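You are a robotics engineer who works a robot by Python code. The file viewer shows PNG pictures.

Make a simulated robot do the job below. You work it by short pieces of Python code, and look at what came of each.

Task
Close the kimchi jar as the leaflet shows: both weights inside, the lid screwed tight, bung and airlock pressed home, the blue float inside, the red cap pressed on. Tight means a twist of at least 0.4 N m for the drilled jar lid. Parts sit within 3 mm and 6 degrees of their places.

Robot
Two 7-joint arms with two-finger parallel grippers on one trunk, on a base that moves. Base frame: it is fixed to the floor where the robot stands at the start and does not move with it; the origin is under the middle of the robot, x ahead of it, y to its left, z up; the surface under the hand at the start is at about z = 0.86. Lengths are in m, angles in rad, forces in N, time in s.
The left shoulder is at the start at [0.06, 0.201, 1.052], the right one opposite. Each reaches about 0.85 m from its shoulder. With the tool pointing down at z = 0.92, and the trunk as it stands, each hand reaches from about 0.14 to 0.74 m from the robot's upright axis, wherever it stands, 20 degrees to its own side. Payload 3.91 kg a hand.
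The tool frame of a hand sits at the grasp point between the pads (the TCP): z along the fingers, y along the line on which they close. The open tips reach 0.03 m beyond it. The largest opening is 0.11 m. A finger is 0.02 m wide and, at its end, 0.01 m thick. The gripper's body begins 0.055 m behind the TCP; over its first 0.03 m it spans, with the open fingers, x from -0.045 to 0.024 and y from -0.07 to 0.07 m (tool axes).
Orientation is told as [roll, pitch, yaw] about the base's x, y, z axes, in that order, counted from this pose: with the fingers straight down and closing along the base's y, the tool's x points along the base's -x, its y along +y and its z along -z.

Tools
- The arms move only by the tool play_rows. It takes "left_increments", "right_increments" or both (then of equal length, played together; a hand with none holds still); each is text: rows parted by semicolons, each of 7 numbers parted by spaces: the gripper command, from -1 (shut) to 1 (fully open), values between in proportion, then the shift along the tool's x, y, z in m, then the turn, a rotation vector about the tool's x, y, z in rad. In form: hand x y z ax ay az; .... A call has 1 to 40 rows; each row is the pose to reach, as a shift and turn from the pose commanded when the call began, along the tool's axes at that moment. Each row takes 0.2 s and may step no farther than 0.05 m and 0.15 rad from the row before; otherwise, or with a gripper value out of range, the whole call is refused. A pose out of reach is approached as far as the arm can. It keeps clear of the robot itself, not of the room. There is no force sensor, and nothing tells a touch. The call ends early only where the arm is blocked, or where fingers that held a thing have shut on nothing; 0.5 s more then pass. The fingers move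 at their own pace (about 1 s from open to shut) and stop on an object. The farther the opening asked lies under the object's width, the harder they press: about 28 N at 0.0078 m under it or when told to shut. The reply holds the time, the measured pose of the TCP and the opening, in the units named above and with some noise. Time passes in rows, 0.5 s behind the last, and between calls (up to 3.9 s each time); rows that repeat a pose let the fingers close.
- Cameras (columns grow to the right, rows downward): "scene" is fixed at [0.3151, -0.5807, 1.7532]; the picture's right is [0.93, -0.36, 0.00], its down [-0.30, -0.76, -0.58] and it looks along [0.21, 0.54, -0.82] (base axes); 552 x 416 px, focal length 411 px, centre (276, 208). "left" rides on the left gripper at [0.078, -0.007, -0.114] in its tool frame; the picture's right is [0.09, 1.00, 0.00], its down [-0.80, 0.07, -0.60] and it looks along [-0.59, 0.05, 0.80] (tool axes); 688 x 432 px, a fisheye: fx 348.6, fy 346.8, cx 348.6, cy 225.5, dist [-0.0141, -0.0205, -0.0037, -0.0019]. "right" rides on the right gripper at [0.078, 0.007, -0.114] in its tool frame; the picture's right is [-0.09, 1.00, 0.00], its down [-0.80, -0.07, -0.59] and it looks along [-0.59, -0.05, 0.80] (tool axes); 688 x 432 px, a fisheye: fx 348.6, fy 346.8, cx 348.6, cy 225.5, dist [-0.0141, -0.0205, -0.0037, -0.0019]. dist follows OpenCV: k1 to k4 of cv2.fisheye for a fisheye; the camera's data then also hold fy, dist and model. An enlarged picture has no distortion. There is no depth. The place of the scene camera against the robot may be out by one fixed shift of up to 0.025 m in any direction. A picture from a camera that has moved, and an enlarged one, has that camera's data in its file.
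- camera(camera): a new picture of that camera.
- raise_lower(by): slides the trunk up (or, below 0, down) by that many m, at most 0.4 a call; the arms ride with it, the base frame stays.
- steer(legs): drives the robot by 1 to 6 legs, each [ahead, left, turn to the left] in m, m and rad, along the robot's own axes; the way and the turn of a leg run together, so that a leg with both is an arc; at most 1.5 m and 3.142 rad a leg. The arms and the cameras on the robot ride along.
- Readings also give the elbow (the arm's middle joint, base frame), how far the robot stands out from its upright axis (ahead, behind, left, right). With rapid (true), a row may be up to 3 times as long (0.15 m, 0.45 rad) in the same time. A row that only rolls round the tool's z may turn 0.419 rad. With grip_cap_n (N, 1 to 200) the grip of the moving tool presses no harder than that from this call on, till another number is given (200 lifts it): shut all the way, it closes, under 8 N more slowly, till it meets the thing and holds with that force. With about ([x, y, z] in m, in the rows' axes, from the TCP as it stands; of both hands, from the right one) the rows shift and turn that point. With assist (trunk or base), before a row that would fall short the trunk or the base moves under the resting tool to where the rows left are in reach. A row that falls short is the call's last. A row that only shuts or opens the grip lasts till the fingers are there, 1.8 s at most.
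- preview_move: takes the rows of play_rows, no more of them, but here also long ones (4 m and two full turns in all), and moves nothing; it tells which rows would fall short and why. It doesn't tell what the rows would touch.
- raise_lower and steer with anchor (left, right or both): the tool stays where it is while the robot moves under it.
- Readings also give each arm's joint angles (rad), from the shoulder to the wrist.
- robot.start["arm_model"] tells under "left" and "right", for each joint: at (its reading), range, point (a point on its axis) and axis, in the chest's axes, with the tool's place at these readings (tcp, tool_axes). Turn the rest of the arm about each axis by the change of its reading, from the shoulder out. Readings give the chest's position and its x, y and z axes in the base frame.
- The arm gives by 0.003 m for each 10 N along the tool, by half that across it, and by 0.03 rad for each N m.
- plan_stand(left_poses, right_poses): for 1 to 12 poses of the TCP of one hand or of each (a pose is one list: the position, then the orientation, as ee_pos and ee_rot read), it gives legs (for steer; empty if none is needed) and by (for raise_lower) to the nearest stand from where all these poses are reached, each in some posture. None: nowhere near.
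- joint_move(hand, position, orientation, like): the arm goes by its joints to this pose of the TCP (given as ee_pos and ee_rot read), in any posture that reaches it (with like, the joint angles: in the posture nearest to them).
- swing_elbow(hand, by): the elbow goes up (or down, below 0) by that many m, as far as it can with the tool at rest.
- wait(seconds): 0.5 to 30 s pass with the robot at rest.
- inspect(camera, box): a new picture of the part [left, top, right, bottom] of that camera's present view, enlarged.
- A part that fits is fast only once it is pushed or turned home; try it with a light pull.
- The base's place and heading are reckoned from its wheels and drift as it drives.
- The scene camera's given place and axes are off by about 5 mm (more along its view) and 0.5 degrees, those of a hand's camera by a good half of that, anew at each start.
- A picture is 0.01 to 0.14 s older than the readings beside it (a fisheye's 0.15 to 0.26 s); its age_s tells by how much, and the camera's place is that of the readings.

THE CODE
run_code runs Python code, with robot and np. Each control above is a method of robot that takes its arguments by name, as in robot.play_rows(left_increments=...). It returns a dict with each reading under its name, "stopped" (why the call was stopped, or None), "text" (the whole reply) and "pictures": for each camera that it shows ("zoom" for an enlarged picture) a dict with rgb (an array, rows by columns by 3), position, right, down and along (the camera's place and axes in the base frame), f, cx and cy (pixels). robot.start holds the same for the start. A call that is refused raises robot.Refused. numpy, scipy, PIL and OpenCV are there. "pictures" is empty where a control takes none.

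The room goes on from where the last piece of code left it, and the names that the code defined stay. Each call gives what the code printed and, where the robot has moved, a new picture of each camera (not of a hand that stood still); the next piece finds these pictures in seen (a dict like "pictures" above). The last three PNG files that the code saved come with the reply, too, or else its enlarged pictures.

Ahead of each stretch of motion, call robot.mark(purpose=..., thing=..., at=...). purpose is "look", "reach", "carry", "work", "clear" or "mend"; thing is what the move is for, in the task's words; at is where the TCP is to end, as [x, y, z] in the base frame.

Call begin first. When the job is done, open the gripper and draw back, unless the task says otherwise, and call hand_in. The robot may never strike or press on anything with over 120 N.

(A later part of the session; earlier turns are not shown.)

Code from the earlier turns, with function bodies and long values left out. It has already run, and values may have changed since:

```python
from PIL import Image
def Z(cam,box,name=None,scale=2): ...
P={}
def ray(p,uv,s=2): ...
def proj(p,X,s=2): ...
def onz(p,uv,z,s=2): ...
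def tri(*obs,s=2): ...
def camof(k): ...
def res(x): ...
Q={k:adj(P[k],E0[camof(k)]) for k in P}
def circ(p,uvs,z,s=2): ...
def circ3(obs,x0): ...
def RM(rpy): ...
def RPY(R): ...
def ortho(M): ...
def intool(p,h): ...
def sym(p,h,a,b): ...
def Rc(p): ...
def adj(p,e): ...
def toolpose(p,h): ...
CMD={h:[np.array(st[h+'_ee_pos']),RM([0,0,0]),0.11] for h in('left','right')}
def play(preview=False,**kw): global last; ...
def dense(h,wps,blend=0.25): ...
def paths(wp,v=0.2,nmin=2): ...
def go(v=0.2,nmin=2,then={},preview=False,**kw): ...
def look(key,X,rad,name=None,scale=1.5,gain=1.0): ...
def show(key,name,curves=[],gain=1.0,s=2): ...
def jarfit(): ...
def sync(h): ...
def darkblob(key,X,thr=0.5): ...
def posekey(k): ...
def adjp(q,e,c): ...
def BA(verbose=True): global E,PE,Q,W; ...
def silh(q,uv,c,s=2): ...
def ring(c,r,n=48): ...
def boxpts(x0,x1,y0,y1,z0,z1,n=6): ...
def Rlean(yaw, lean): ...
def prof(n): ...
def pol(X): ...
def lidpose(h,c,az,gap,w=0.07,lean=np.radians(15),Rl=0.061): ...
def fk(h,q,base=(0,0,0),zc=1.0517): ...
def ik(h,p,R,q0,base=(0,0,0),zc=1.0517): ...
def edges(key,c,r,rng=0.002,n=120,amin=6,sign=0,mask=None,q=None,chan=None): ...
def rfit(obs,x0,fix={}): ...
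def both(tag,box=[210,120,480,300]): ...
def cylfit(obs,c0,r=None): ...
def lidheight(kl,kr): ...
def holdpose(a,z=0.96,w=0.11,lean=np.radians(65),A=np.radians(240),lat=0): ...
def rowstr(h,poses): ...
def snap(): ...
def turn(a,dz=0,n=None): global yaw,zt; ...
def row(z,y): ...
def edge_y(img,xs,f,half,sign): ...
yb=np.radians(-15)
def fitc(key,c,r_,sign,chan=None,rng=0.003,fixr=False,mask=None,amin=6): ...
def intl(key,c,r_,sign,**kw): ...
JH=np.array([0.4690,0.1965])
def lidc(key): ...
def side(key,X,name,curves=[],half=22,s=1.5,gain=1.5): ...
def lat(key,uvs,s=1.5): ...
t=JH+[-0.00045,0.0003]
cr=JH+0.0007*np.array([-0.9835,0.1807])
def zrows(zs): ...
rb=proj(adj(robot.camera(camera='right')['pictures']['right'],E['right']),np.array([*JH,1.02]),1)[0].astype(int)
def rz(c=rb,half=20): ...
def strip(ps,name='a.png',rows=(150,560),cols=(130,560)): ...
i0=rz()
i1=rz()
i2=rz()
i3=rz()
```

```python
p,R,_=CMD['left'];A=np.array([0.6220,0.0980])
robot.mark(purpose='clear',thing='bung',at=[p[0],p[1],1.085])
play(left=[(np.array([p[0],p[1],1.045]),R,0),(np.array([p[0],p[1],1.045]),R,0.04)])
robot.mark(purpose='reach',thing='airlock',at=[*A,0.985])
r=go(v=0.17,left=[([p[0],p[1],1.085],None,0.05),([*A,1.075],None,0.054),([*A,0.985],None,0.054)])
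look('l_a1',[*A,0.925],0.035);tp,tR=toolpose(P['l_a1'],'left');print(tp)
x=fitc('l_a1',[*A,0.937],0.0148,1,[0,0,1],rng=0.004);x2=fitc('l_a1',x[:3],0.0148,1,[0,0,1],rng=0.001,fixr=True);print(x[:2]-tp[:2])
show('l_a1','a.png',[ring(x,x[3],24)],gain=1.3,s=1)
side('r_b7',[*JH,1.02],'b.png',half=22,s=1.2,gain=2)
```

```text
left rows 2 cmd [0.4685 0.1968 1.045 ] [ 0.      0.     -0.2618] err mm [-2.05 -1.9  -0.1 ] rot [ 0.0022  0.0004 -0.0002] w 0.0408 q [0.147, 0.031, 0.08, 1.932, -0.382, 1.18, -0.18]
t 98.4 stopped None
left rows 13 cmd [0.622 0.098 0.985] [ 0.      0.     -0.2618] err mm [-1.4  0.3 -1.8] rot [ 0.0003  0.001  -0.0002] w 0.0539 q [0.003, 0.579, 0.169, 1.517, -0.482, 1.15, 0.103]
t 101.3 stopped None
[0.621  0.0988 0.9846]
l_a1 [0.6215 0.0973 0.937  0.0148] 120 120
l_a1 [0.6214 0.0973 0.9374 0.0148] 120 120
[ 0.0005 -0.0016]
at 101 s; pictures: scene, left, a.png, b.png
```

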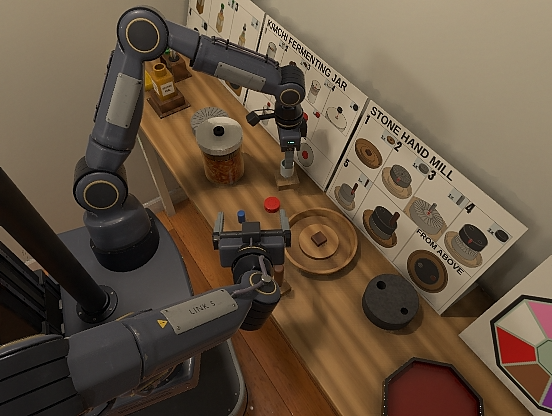

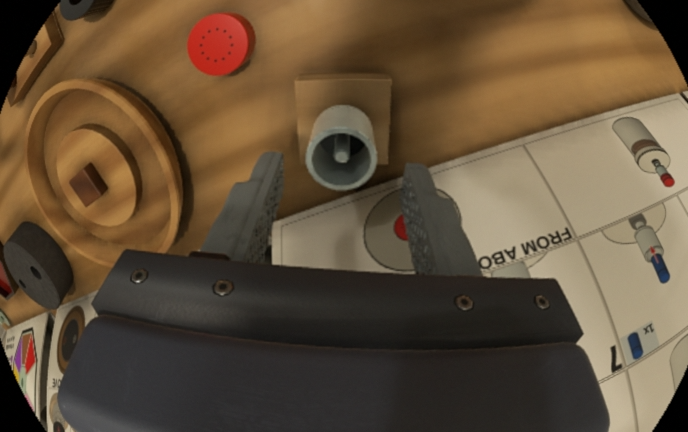

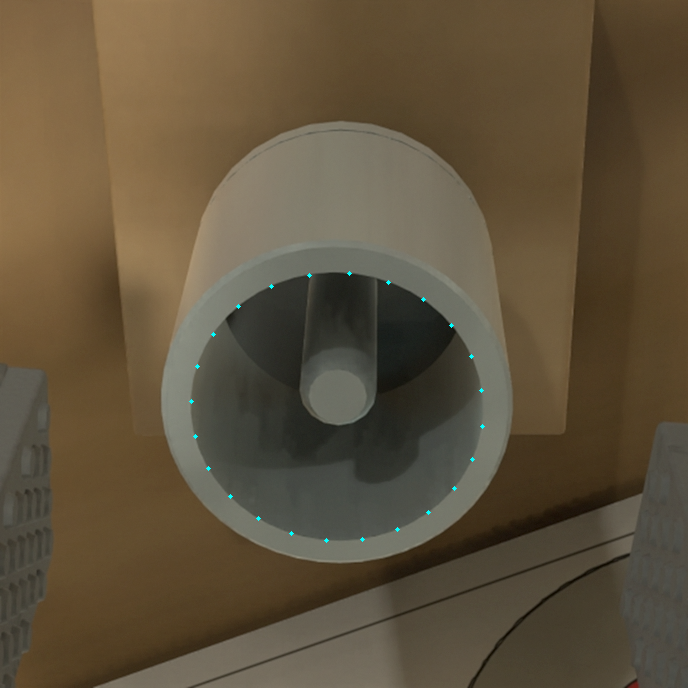

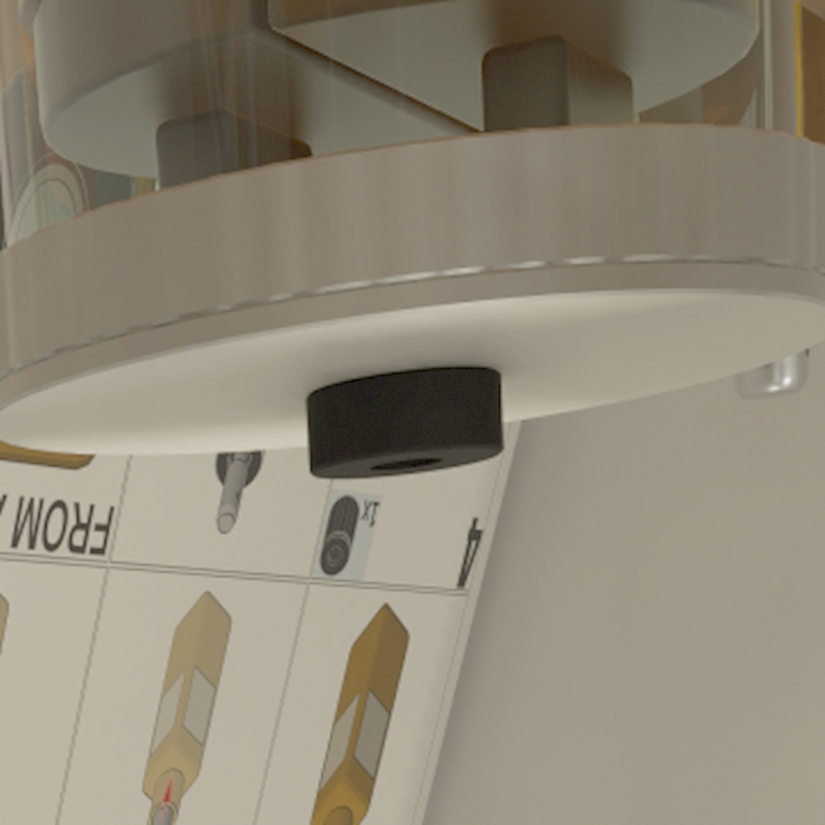

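```python
A2=A+[0.0005,-0.0015]
robot.mark(purpose='reach',thing='airlock',at=[*A2,0.936])
r=go(v=0.09,left=[([*A2,0.936],None,0.05)],then={'left':0})
look('l_a2',[*A,0.925],0.03);tp,tR=toolpose(P['l_a2'],'left');print(tp)
x=intl('l_a2',[0,0,-0.001],0.0148,1,chan=[0,0,1],fixr=True);show('l_a2','a.png',[ring(x,x[3],24)],gain=1.3,s=1)
```

```text
left rows 7 cmd [0.6225 0.0965 0.936 ] [ 0.      0.     -0.2618] err mm [-0.9  1.   0.3] rot [ 0.0001  0.0041 -0.0002] w 0.0349 q [0.019, 0.653, 0.143, 1.562, -0.511, 1.031, 0.124]
t 103.8 stopped None
[0.6208 0.0975 0.9343]
l_a2 [0.6206 0.0974 0.9361 0.0148] 92 93
   in tool [ 0.0002 -0.0001 -0.0018]
at 104 s; pictures: scene, left, a.png
```

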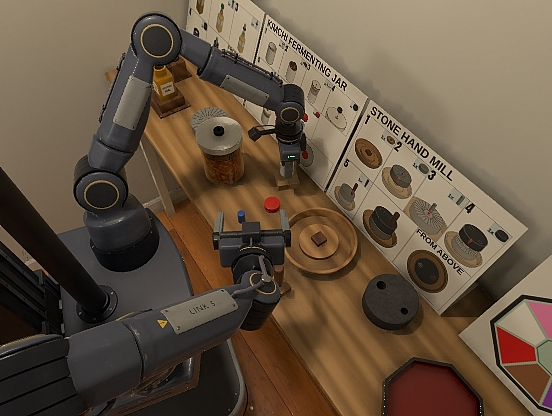

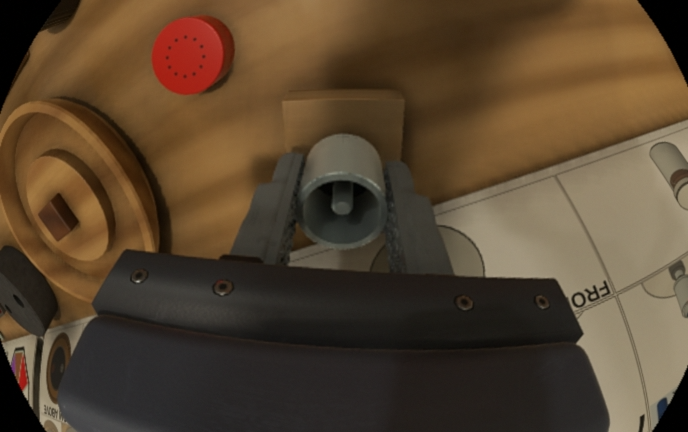

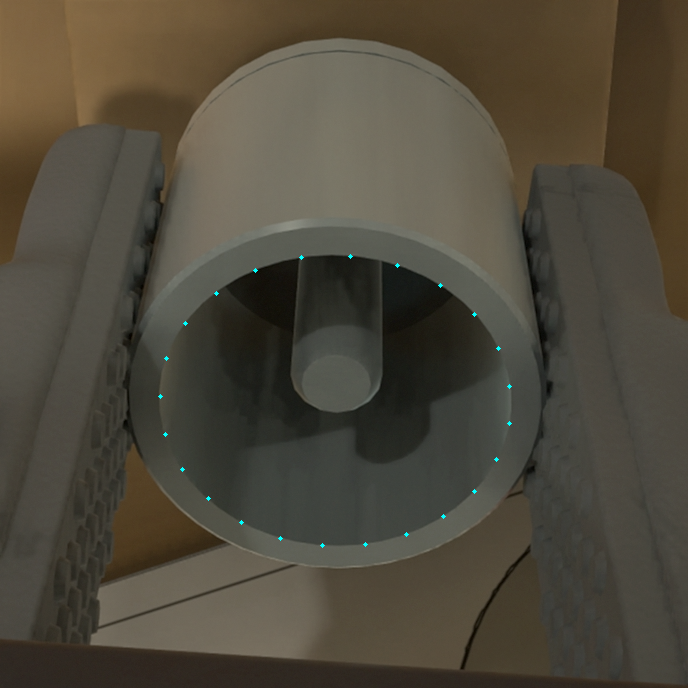

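```python
t=np.array([0.4692,0.1966])
robot.mark(purpose='carry',thing='airlock',at=[*t,1.104])
r=go(v=0.15,left=[([*A2,1.135],None,0),([*t,1.13],None,0),([*t,1.104],None,0)])
xl=lidc('l_a3');look('l_a4',[*JH,1.06],0.045);print(toolpose(P['l_a4'],'left')[0])
x=intl('l_a4',[0,0,-0.0018],0.0148,1,chan=[0,0,1],fixr=True,rng=0.0015);xb=fitc('l_a4',[xl[0],xl[1],xl[2]],0.014,1,rng=0.0015);print('offset',xl[:2]-x[:2],xb[:2]-x[:2])
show('l_a4','a.png',[ring(x,x[3],24),ring(xb,xb[3],24)],gain=1.5,s=1.2)
side('r_a4',[*JH,1.055],'b.png',half=26)
```

```text
left rows 17 cmd [0.4692 0.1966 1.104 ] [ 0.      0.     -0.2618] err mm [-1.  -0.5 -1.5] rot [-0.0019  0.0046 -0.0002] w 0.0349 q [0.096, -0.016, 0.096, 1.796, -0.354, 1.377, -0.19]
t 107.6 stopped None
l_a3 [0.4683 0.1964 1.0136 0.0607] 74 85
[0.4676 0.1973 1.1027]
l_a4 [0.4674 0.1972 1.1043 0.0148] 97 105
   in tool [ 0.0001 -0.0001 -0.0017]
l_a4 [0.4689 0.1963 1.0136 0.014 ] 61 69
offset [ 0.0008 -0.0009] [ 0.0014 -0.001 ]
at 108 s; pictures: scene, left, a.png, b.png
```

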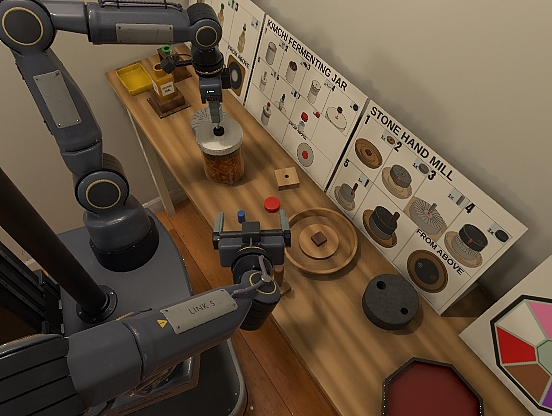

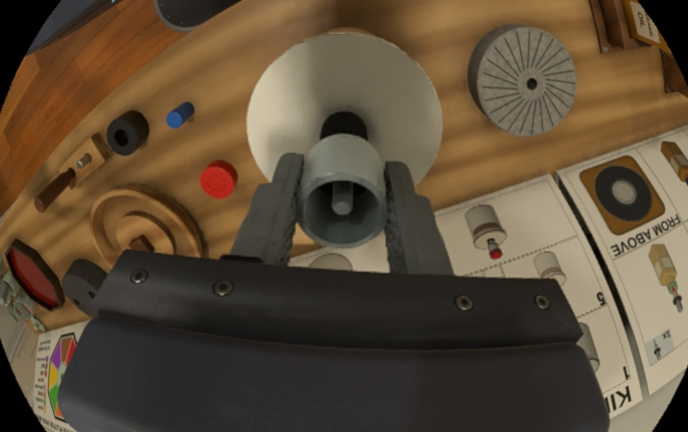

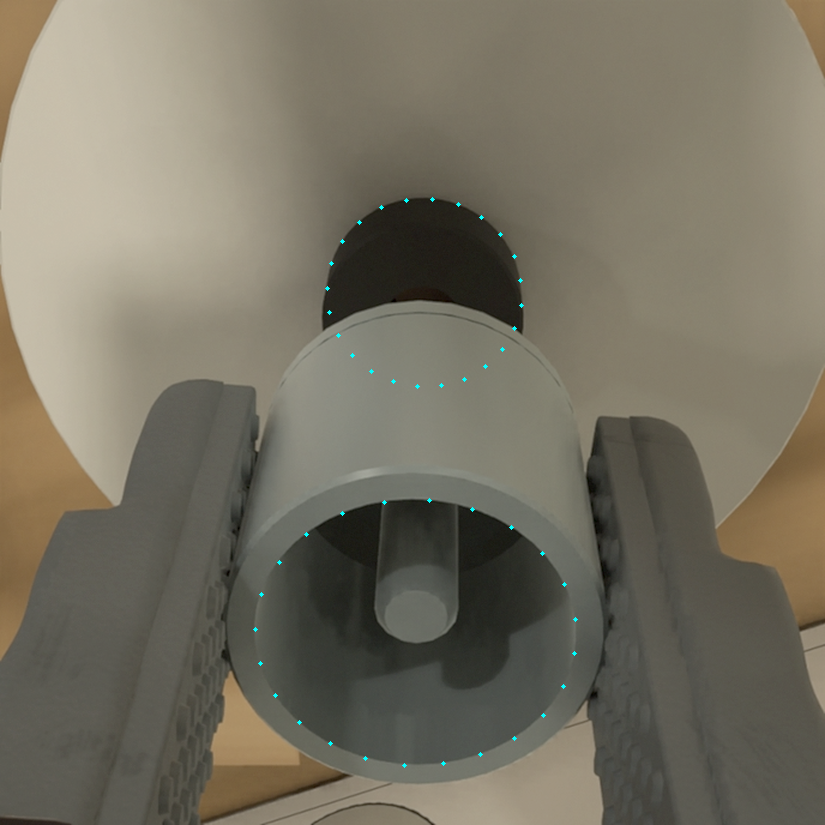

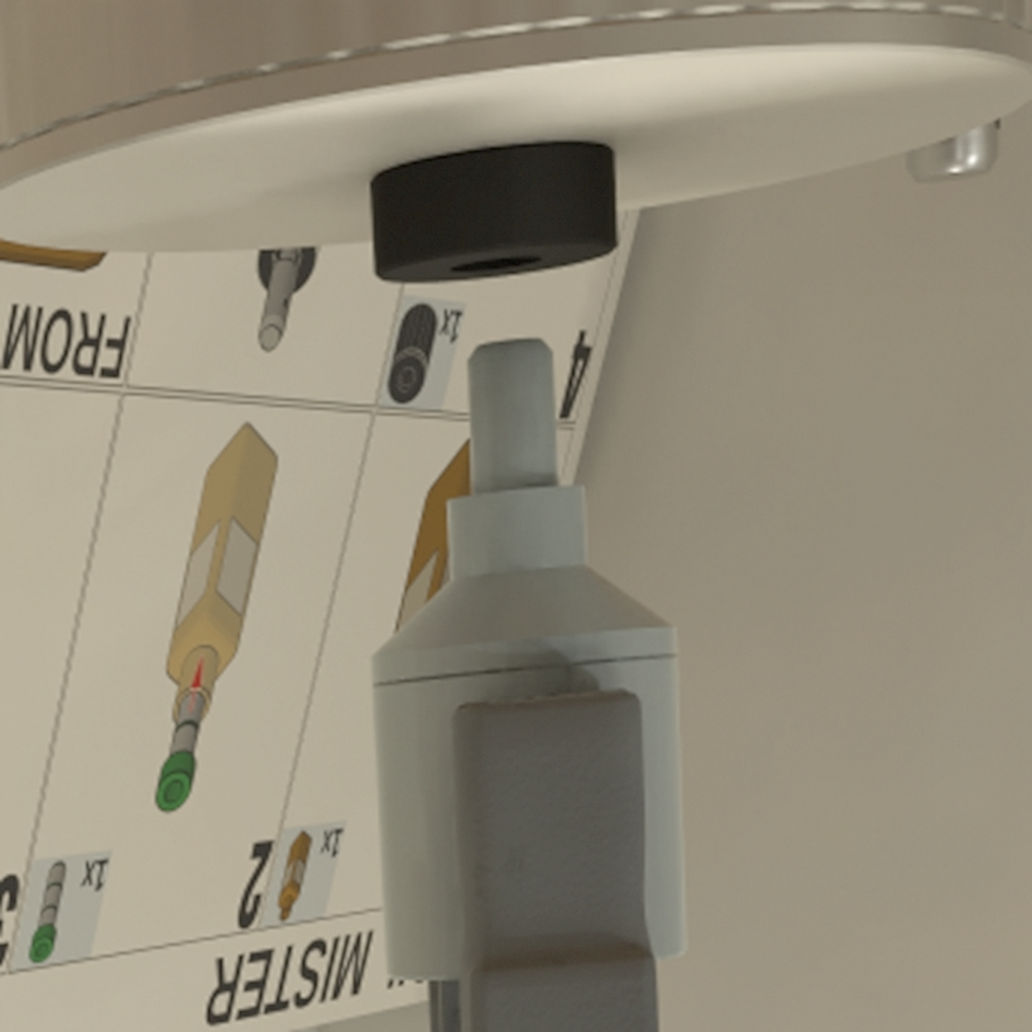

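```python
lat('r_a4',[(373,230),(616,200),(497,263),(468,380),(553,372),(510,343),(447,503),(584,489),(374,700),(677,670),(388,970),(686,945)])
# lateral place of cup bottom and top in the left camera
xc=fitc('l_a4',[x[0],x[1],x[2]-0.0385],0.0179,-1,[0,0,1],rng=0.001,mask=lambda a,uv:np.cos(a-np.radians(165))>0.6)
xt=fitc('l_a4',[xl[0],xl[1],xl[2]],0.014,1,rng=0.001,mask=lambda a,uv:np.cos(a-np.radians(165))>0.3)
ny=np.array([np.sin(-yb),np.cos(yb)]);print([((v[:2]-JH)@ny).round(5) for v in(x,xc,xt,xl)])
lat('l_a4',[(323,315),(523,320),(262,432),(582,438),(232,580),(601,585)],1.2)
```

```text
n [-0.9814  0.192 ] [(-0.0143, 1.0197), (0.0135, 1.0196), (-0.0002, 1.0249), (-0.0041, 1.0374), (0.0057, 1.0376), (0.0009, 1.0339), (-0.0072, 1.051), (0.0087, 1.0511), (-0.0169, 1.0728), (0.0188, 1.0727), (-0.0168, 1.1049), (0.0188, 1.1048)]
l_a4 [0.4676 0.1971 1.0658 0.0179] 35 35
l_a4 [0.4688 0.1963 1.0136 0.014 ] 49 49
[np.float64(0.00031), np.float64(0.00024), np.float64(-0.00028), np.float64(-0.0003)]
n [0.3943 0.919 ] [(-0.014, 1.0288), (0.0136, 1.0267), (-0.0182, 1.0682), (0.0189, 1.0666), (-0.0176, 1.099), (0.0184, 1.0975)]
at 108 s; pictures: none, as the robot has not moved
```

```python
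t=t+[0.0008,-0.0007]
robot.mark(purpose='work',thing='airlock',at=[*t,1.078])
r=go(v=0.022,left=[([*t,1.100],None,0),([*t,1.078],None,0)])
ra=proj(adj(robot.camera(camera='right')['pictures']['right'],E['right']),np.array([*JH,1.035]),1)[0].astype(int)
i0=rz(ra);strip([i0],rows=(60,688),cols=(100,600))
```

```text
left rows 9 cmd [0.47   0.1959 1.078 ] [ 0.      0.     -0.2618] err mm [-2.4  0.7  1.3] rot [-0.0004  0.0022 -0.0002] w 0.0349 q [0.106, 0.003, 0.082, 1.852, -0.363, 1.299, -0.185]
t 109.5 stopped None
at 110 s; pictures: scene, left, a.png
```

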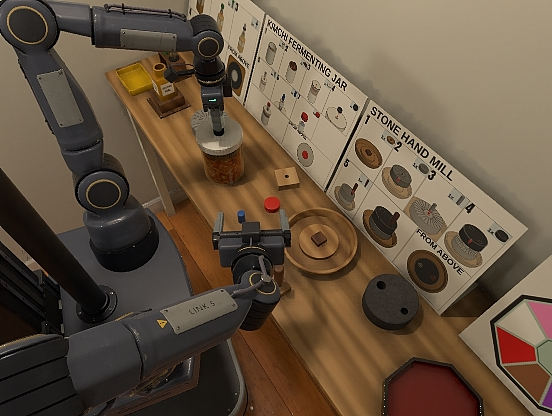

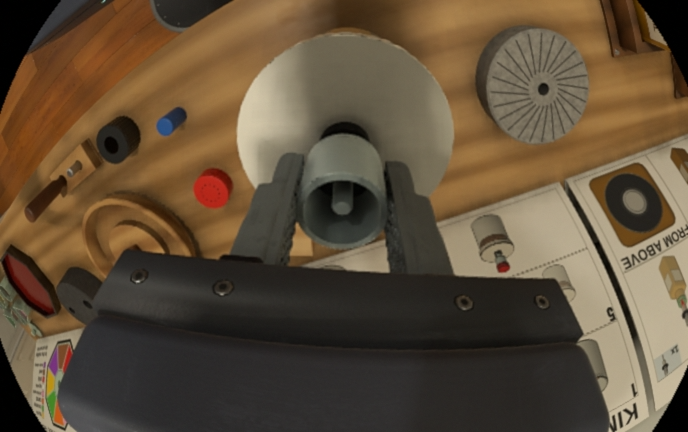

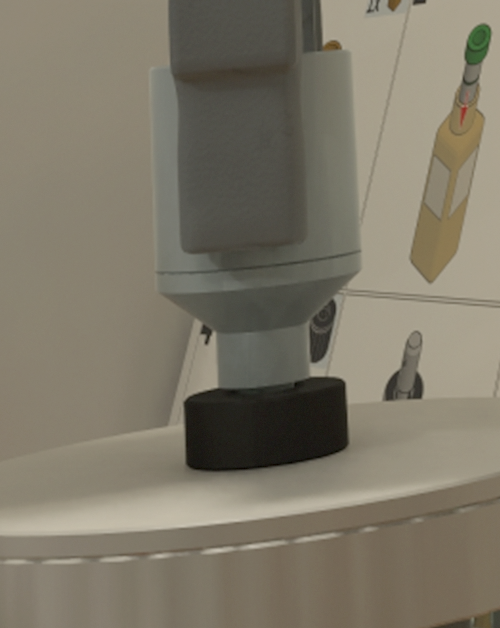

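```python
robot.mark(purpose='work',thing='airlock',at=[*t,1.0815])
r=play(left=zrows([1.075,1.072,1.070]));i1=rz(ra)
r=play(left=zrows([1.074,1.0785,1.0815]));i2=rz(ra);strip([i0,i1,i2],rows=(160,688))
```

```text
left rows 3 cmd [0.47   0.1959 1.07  ] [ 0.      0.     -0.2618] err mm [-2.5  0.6  9.3] rot [ 0.001  -0.0003 -0.0002] w 0.035 q [0.108, 0.005, 0.082, 1.852, -0.363, 1.293, -0.187]
t 110.5 stopped None
left rows 3 cmd [0.47   0.1959 1.0815] [ 0.      0.     -0.2618] err mm [-2.2  0.8 -2.2] rot [-0.0033  0.003  -0.0002] w 0.0347 q [0.106, 0.002, 0.082, 1.85, -0.361, 1.3, -0.187]
t 111.3 stopped None
at 111 s; pictures: scene, a.png
```

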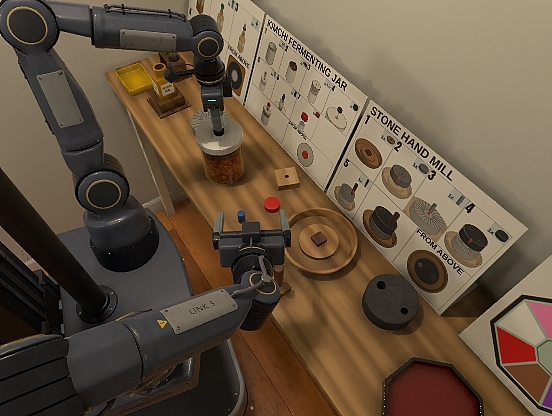

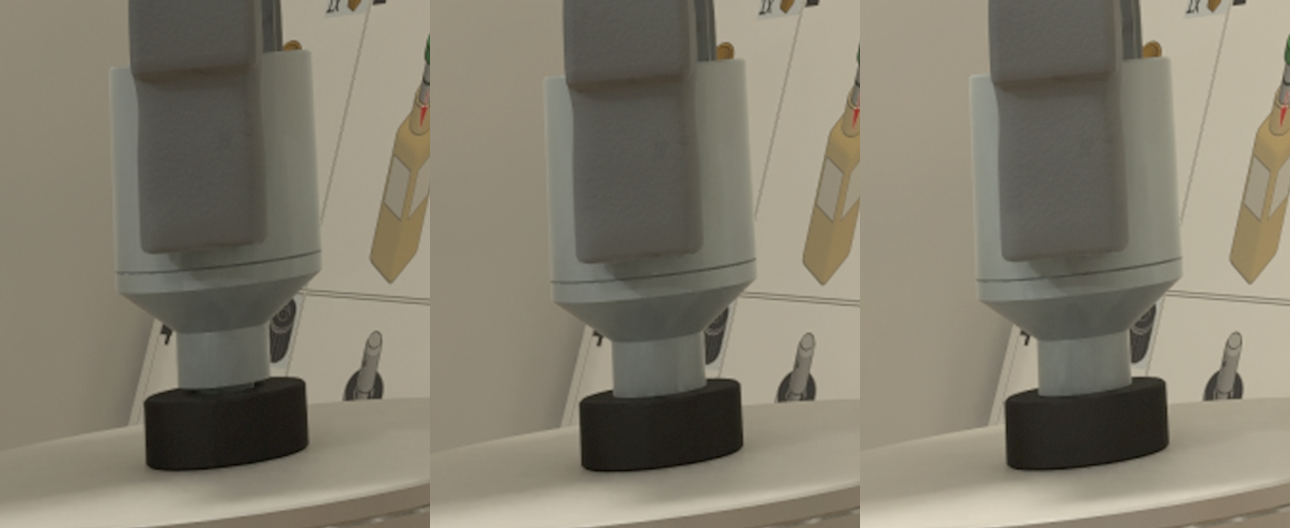

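```python
cf=np.array([0.4614,0.0159]);print([(z,np.linalg.norm(onz(Q['l_s1'],(690,788),z,1.5)[:2]-cf).round(4)) for z in(0.882,0.884,0.886,0.888)],W['float'])
p,R,_=CMD['left'];F=np.array([0.4612,0.0158])
robot.mark(purpose='clear',thing='airlock',at=[p[0],p[1],1.14])
play(left=[(np.array([p[0],p[1],1.0785]),R,0),(np.array([p[0],p[1],1.0785]),R,0.052)])
robot.mark(purpose='reach',thing='blue float',at=[*F,0.948])
r=go(v=0.19,left=[([p[0],p[1],1.145],None,0.052),([0.464,0.085,1.135],None,0.045),([*F,1.03],None,0.036),([*F,0.948],None,0.036)])
look('l_f1',[*F,0.885],0.025);tp,tR=toolpose(P['l_f1'],'left');print(tp)
far=lambda a,uv:np.cos(a-np.radians(165))<0.1;near=lambda a,uv:np.cos(a-np.radians(165))>0.3
x=fitc('l_f1',[*F,0.8938],0.0099,-1,[-1,0,1],mask=far);x2=fitc('l_f1',[x[0],x[1],0.861],0.0099,-1,[-1,0,1],mask=near,rng=0.0015);print(x[:2]-tp[:2],x2[:2]-tp[:2])
show('l_f1','a.png',[ring(x,x[3],24),ring(x2,x2[3],24)],gain=1.3,s=1)
side('r_a7',[*JH,1.05],'b.png',half=26,s=1)
```

```text
[(0.882, np.float64(0.0075)), (0.884, np.float64(0.0086)), (0.886, np.float64(0.0098)), (0.888, np.float64(0.011))] [0.4615 0.015  0.8944]
left rows 2 cmd [0.47   0.1959 1.0785] [ 0.      0.     -0.2618] err mm [-1.4 -0.4  0.4] rot [-0.0009  0.0044 -0.0002] w 0.0521 q [0.106, 0.007, 0.082, 1.85, -0.363, 1.295, -0.183]
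t 112.2 stopped None
left rows 14 cmd [0.4612 0.0158 0.948 ] [ 0.      0.     -0.2618] err mm [-0.7  0.8  0.4] rot [-0.0039  0.001   0.0018] w 0.0371 q [-0.127, 0.389, 0.291, 2.115, -0.567, 0.881, 0.562]
t 115.4 stopped None
[0.4605 0.018  0.9476]
l_f1 [0.4598 0.0157 0.8938 0.0098] 63 63
l_f1 [0.4593 0.0157 0.861  0.0098] 47 47
[-0.0007 -0.0023] [-0.0012 -0.0022]
at 115 s; pictures: scene, left, a.png, b.png
```

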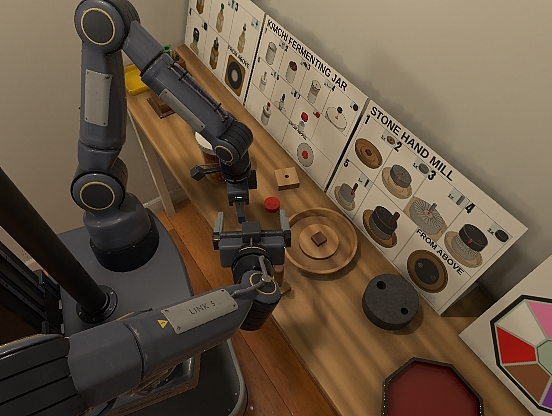

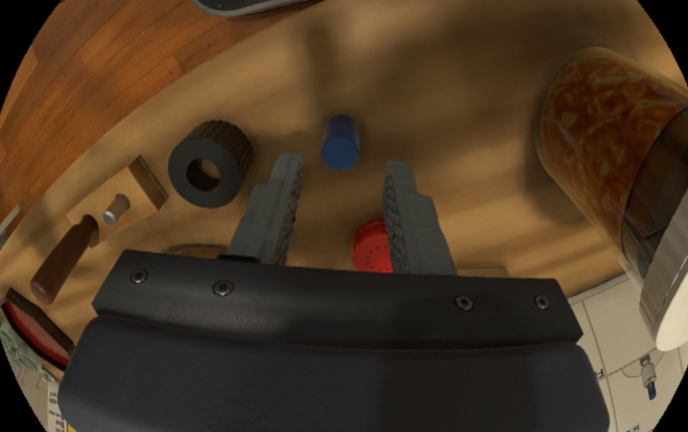

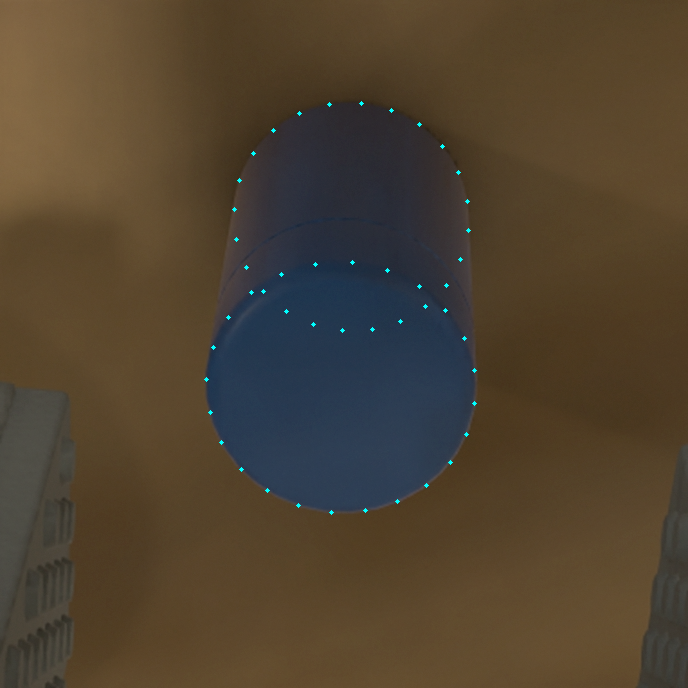

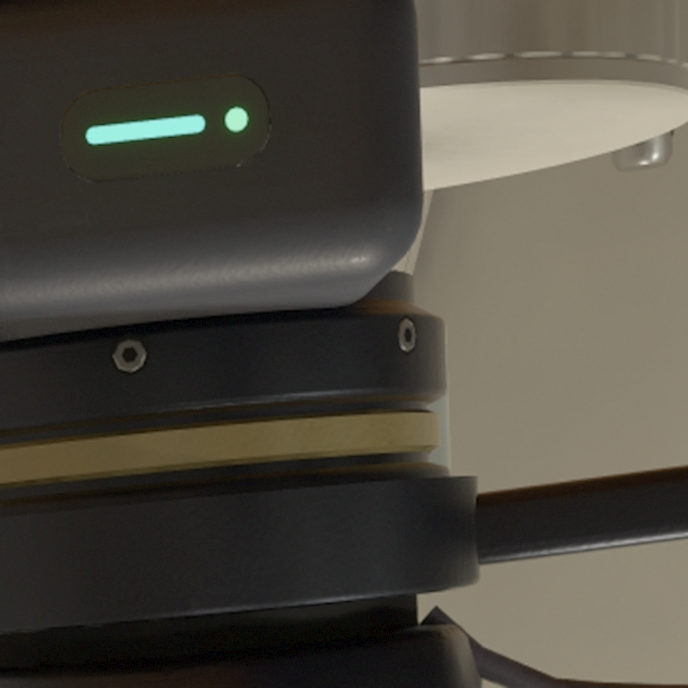

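```python
F2=F+[-0.0008,-0.0021]
robot.mark(purpose='reach',thing='blue float',at=[*F2,0.916])
r=go(v=0.08,left=[([*F2,0.916],None,0.033)],then={'left':0})
look('l_f2',[*F,0.885],0.025);tp,tR=toolpose(P['l_f2'],'left');print(tp)
x=intl('l_f2',[0,0,0.0222],0.0099,-1,chan=[-1,0,1],mask=far,rng=0.0015);x2=intl('l_f2',[0,0,0.055],0.0099,-1,chan=[-1,0,1],mask=near,rng=0.0015)
show('l_f2','a.png',[ring(x,x[3],24),ring(x2,x2[3],24)],gain=1.3,s=1)
```

```text
left rows 5 cmd [0.4604 0.0137 0.916 ] [ 0.      0.     -0.2618] err mm [-1.  -0.5  1.2] rot [-0.0033  0.003   0.0018] w 0.0185 q [-0.141, 0.473, 0.25, 2.14, -0.637, 0.785, 0.625]
t 117.2 stopped None
[0.46   0.0143 0.9154]
l_f2 [0.4602 0.0141 0.8932 0.0097] 55 59
   in tool [-0.0003 -0.0001  0.0222]
l_f2 [0.459  0.0142 0.8604 0.01  ] 46 46
   in tool [ 0.0008 -0.0002  0.055 ]
at 117 s; pictures: scene, left, a.png
```

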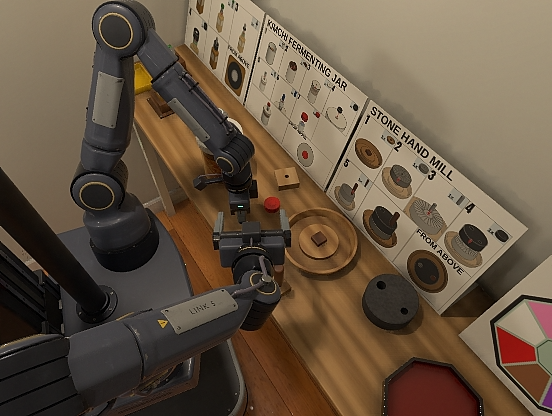

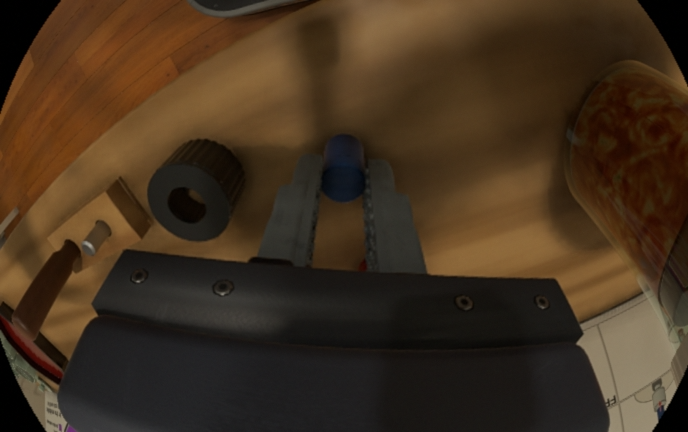

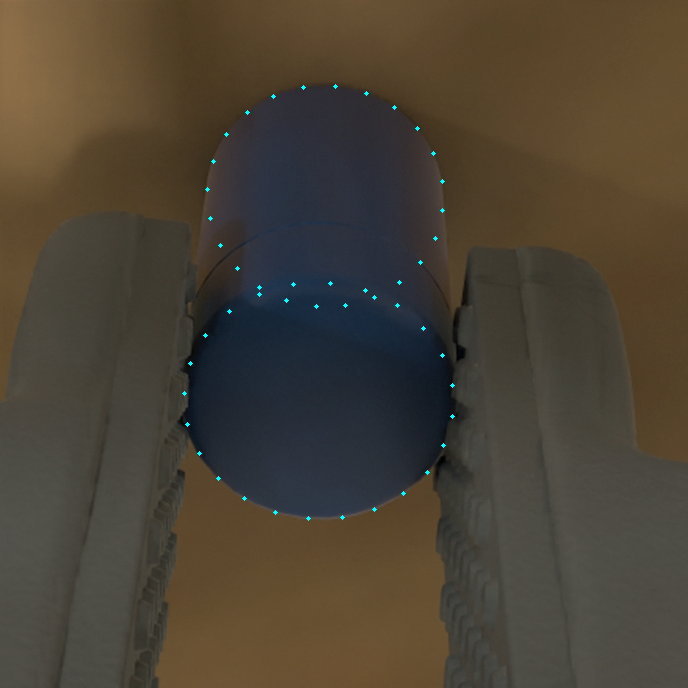

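```python
t=np.array([0.4697,0.1960])
robot.mark(purpose='carry',thing='blue float',at=[*t,1.138])
r=go(v=0.16,left=[([*F2,1.03],None,0),([0.464,0.09,1.16],None,0),([*t,1.16],None,0),([*t,1.138],None,0)])
look('l_f3',[*JH,1.095],0.033);tp,tR=toolpose(P['l_f3'],'left');print(tp)
x=intl('l_f3',[0,0,0.0222],0.0099,-1,chan=[-1,0,1],mask=far,rng=0.0015);x2=intl('l_f3',[0,0,0.056],0.0099,-1,chan=[-1,0,1],mask=near,rng=0.0015)
xa=fitc('l_f3',[*tp[:2],1.0787],0.0148,1,[0,1,0],rng=0.002,fixr=True,mask=lambda a,uv:np.cos(a-np.radians(165))>-0.4);print('offset',xa[:2]-x2[:2],(xa[:2]-x2[:2])@ny)
show('l_f3','a.png',[ring(xa,xa[3],24),ring(x2,x2[3],24)],gain=1.3,s=1)
side('r_f3',[*JH,1.075],'b.png',half=26)
```

```text
left rows 16 cmd [0.4697 0.196  1.138 ] [ 0.      0.     -0.2618] err mm [-0.4  0.   2. ] rot [ 0.0022  0.0004 -0.0012] w 0.0184 q [0.091, -0.033, 0.129, 1.703, -0.349, 1.487, -0.19]
t 120.9 stopped None
[0.4687 0.1973 1.1376]
l_f3 [0.4691 0.1971 1.1154 0.0097] 57 62
   in tool [-0.0004 -0.0001  0.0222]
l_f3 [0.4684 0.1972 1.0816 0.01  ] 49 49
   in tool [ 0.0003 -0.0002  0.056 ]
l_f3 [0.4688 0.1966 1.0812 0.0148] 68 69
offset [ 0.0003 -0.0006] -0.0005116747668631322
at 121 s; pictures: scene, left, a.png, b.png
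```

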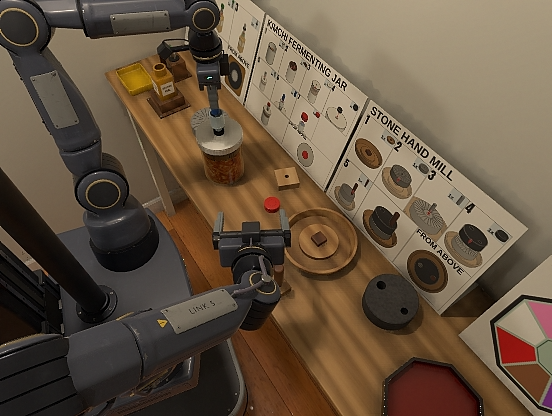

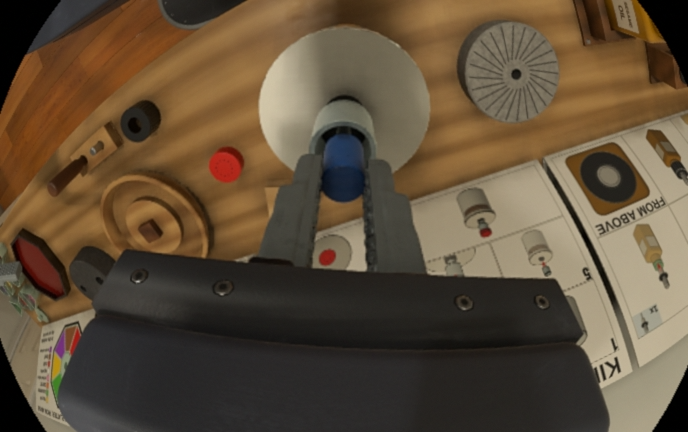

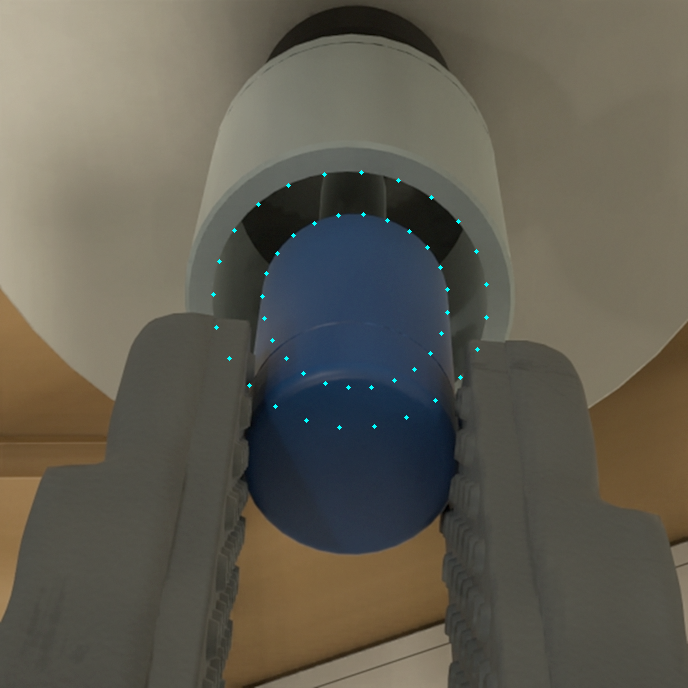

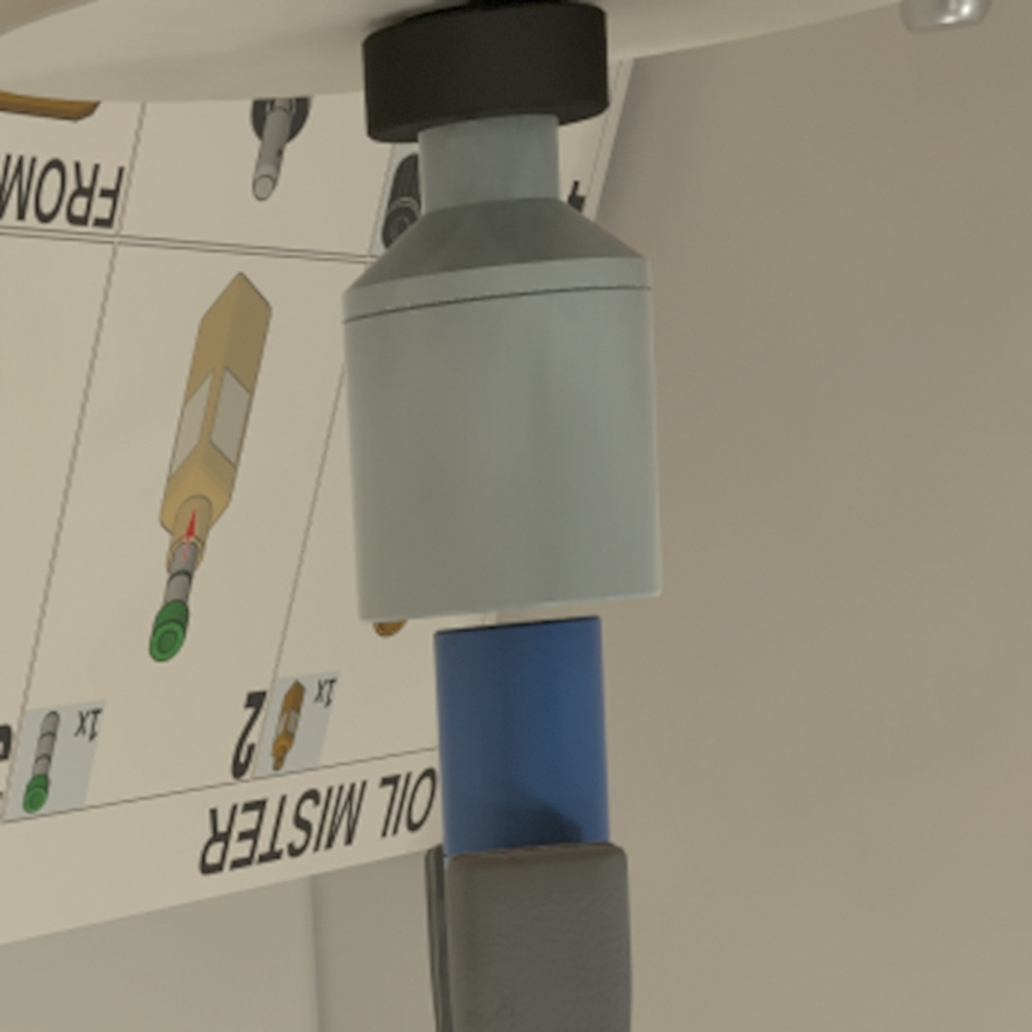

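```python
lat('r_f3',[(360,620),(662,595),(435,633),(600,617),(427,850),(540,848)])
t=t+[0.0005,-0.0007]
robot.mark(purpose='carry',thing='blue float',at=[*t,1.112])
r=go(v=0.025,left=[([*t,1.135],None,0),([*t,1.112],None,0)])
rf_=proj(adj(robot.camera(camera='right')['pictures']['right'],E['right']),np.array([*JH,1.07]),1)[0].astype(int)
i0=rz(rf_);strip([i0],rows=(60,688),cols=(100,600))
look('l_f4',[*JH,1.08],0.03);x=intl('l_f4',[0,0,0.0222],0.0099,-1,chan=[-1,0,1],mask=far,rng=0.0015);show('l_f4','b.png',gain=1.3,s=1)
```

```text
n [-0.98    0.1989] [(-0.0176, 1.0834), (0.0181, 1.0838), (-0.0088, 1.0857), (0.0108, 1.0857), (-0.0109, 1.1115), (0.0026, 1.1123)]
left rows 8 cmd [0.4702 0.1953 1.112 ] [ 0.      0.     -0.2618] err mm [-1.6  0.  -0.2] rot [ 0.0022  0.0004 -0.0012] w 0.0184 q [0.101, -0.021, 0.115, 1.773, -0.354, 1.403, -0.183]
t 122.7 stopped None
l_f4 [0.4701 0.1951 1.0899 0.0094] 34 63
   in tool [-0.0016 -0.0001  0.0222]
at 123 s; pictures: scene, left, a.png, b.png
```

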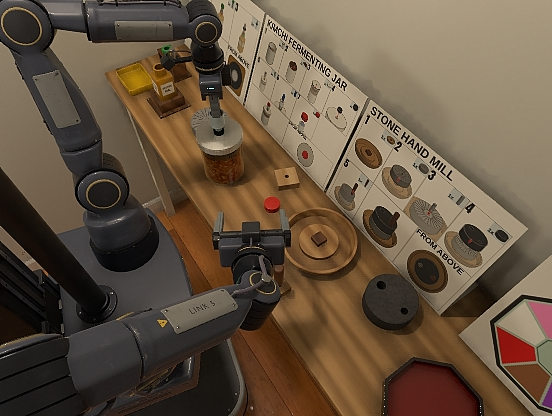

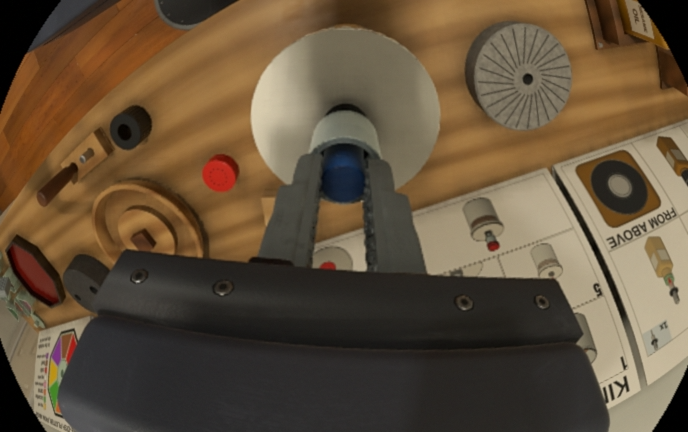

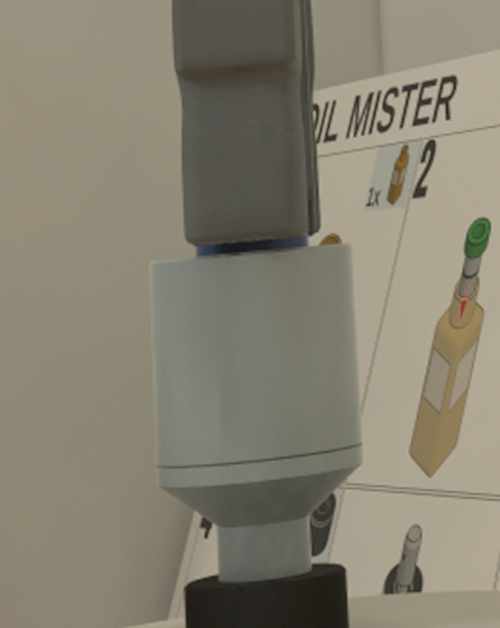

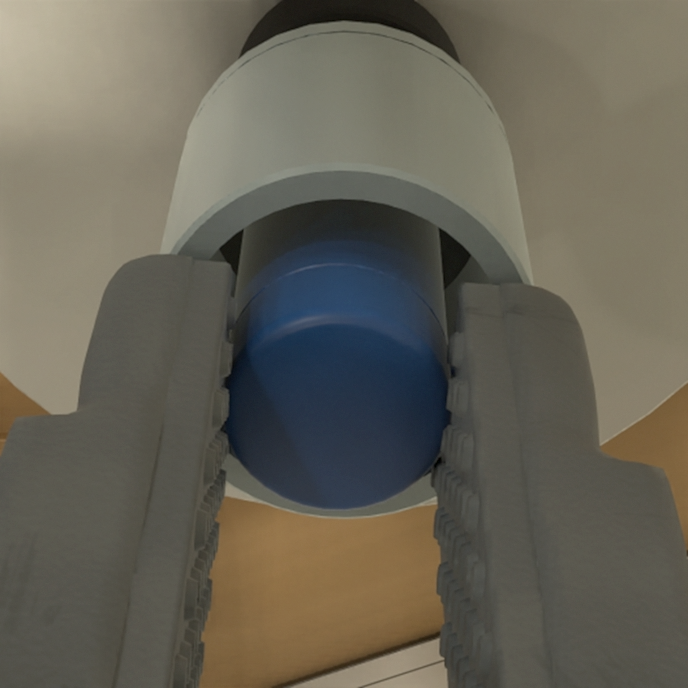

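```python
p,R,_=CMD['left'];C=np.array([0.5513,0.0283])
robot.mark(purpose='clear',thing='blue float',at=[p[0],p[1],1.15])
play(left=[(p,R,0.034)])
i1=rz(rf_);look('l_f5',[*JH,1.08],0.03);show('l_f5','b.png',gain=1.3,s=1)
robot.mark(purpose='reach',thing='red cap',at=[*C,0.932])
r=go(v=0.19,left=[([p[0],p[1],1.15],None,0.045),([0.535,0.06,1.13],None,0.058),([*C,1.03],None,0.058),([*C,0.932],None,0.058)])
i2=rz(rf_);strip([i0,i1,i2],rows=(100,560))
look('l_c1',[*C,0.875],0.035);tp,tR=toolpose(P['l_c1'],'left');print(tp)
x=fitc('l_c1',[*C,0.8787],0.0212,-1,[1,-2,0],mask=far);print(x[:2]-tp[:2]);show('l_c1','c.png',[ring(x,x[3],24),x[:3]],gain=1.2,s=1)
```

```text
left rows 1 cmd [0.4702 0.1953 1.112 ] [ 0.      0.     -0.2618] err mm [-1.7  0.5 -0.6] rot [0.0022 0.0004 0.0008] w 0.0334 q [0.101, -0.019, 0.113, 1.775, -0.354, 1.401, -0.185]
t 123.5 stopped None
left rows 14 cmd [0.5513 0.0283 0.932 ] [ 0.      0.     -0.2618] err mm [-1.8  0.9 -1. ] rot [ 0.0039 -0.001   0.0008] w 0.0575 q [-0.096, 0.579, 0.209, 1.829, -0.579, 0.929, 0.414]
t 126.7 stopped None
[0.5503 0.0297 0.9308]
l_c1 [0.551  0.029  0.8787 0.0212] 63 63
[ 0.0006 -0.0007]
at 127 s; pictures: scene, left, b.png, a.png, c.png
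```

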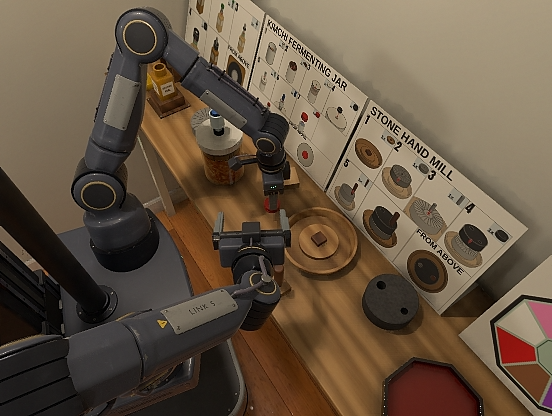

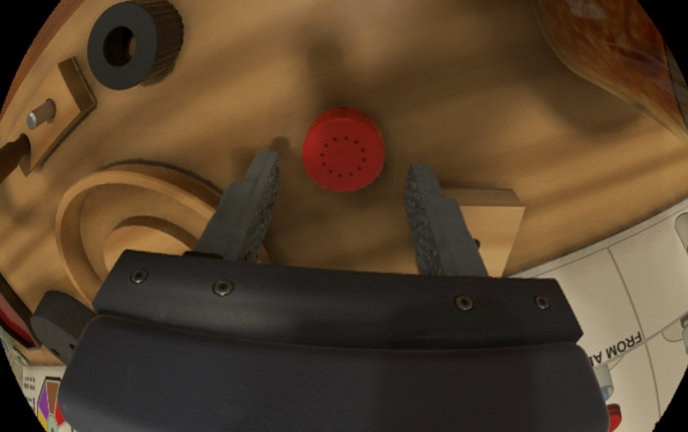

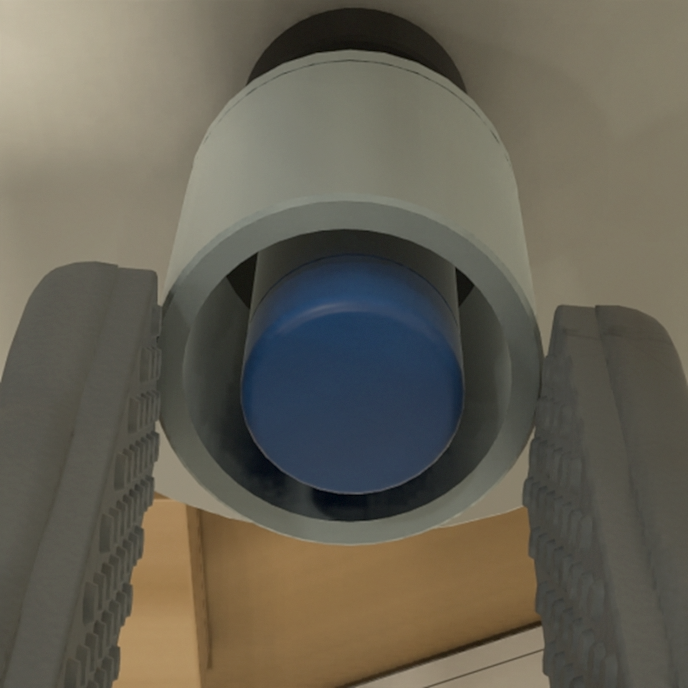

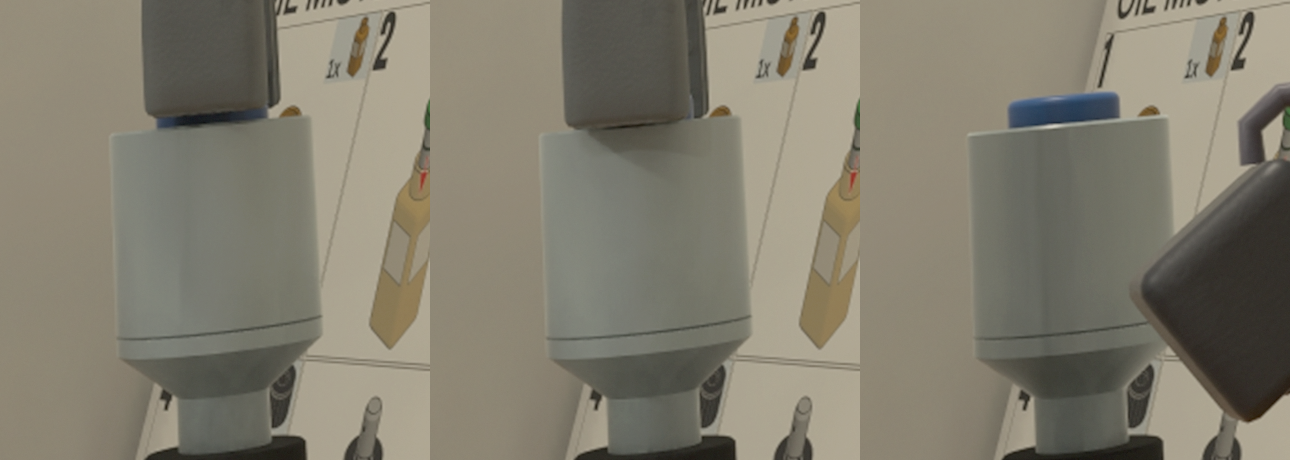

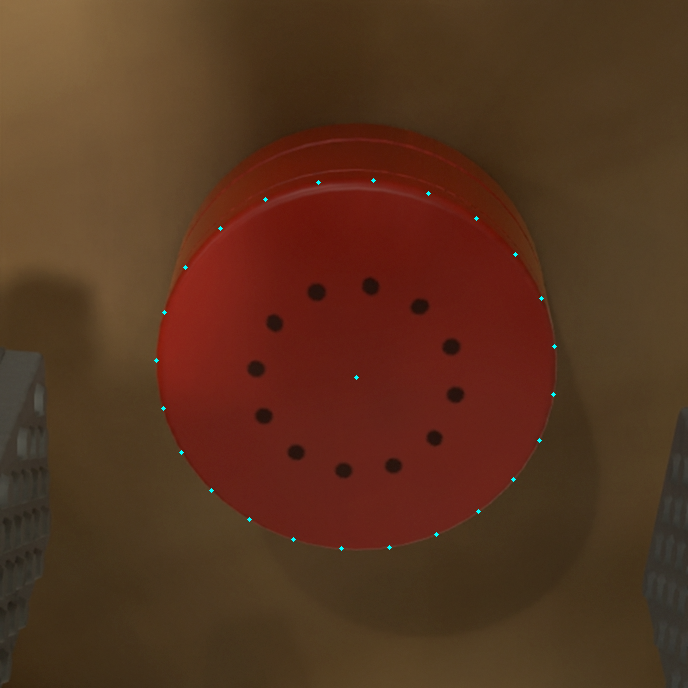

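```python
C2=C+[0.0006,-0.0007]
robot.mark(purpose='reach',thing='red cap',at=[*C2,0.895])
r=go(v=0.08,left=[([*C2,0.895],None,0.055)],then={'left':0})
look('l_c2',[*C,0.875],0.035);print(toolpose(P['l_c2'],'left')[0])
x=intl('l_c2',[0,0,0.0155],0.0212,-1,chan=[1,-2,0],mask=far,rng=0.0015);x2=intl('l_c2',[0,0,0.0335],0.0212,-1,chan=[1,-2,0],mask=near,rng=0.0015)
show('l_c2','a.png',[ring(x,x[3],24),ring(x2,x2[3],24)],gain=1.3,s=1)
```

```text
left rows 5 cmd [0.5519 0.0276 0.895 ] [ 0.      0.     -0.2618] err mm [-0.8  0.9  0.3] rot [0.0044 0.005  0.0018] w 0.0419 q [-0.094, 0.656, 0.173, 1.845, -0.623, 0.84, 0.443]
t 128.7 stopped None
[0.5515 0.0284 0.8954]
l_c2 [0.5514 0.0284 0.8799 0.0211] 62 63
   in tool [ 0.0001 -0.0002  0.0155]
l_c2 [0.5511 0.0284 0.8619 0.021 ] 40 49
   in tool [ 0.0003 -0.0003  0.0335]
at 129 s; pictures: scene, left, a.png
```

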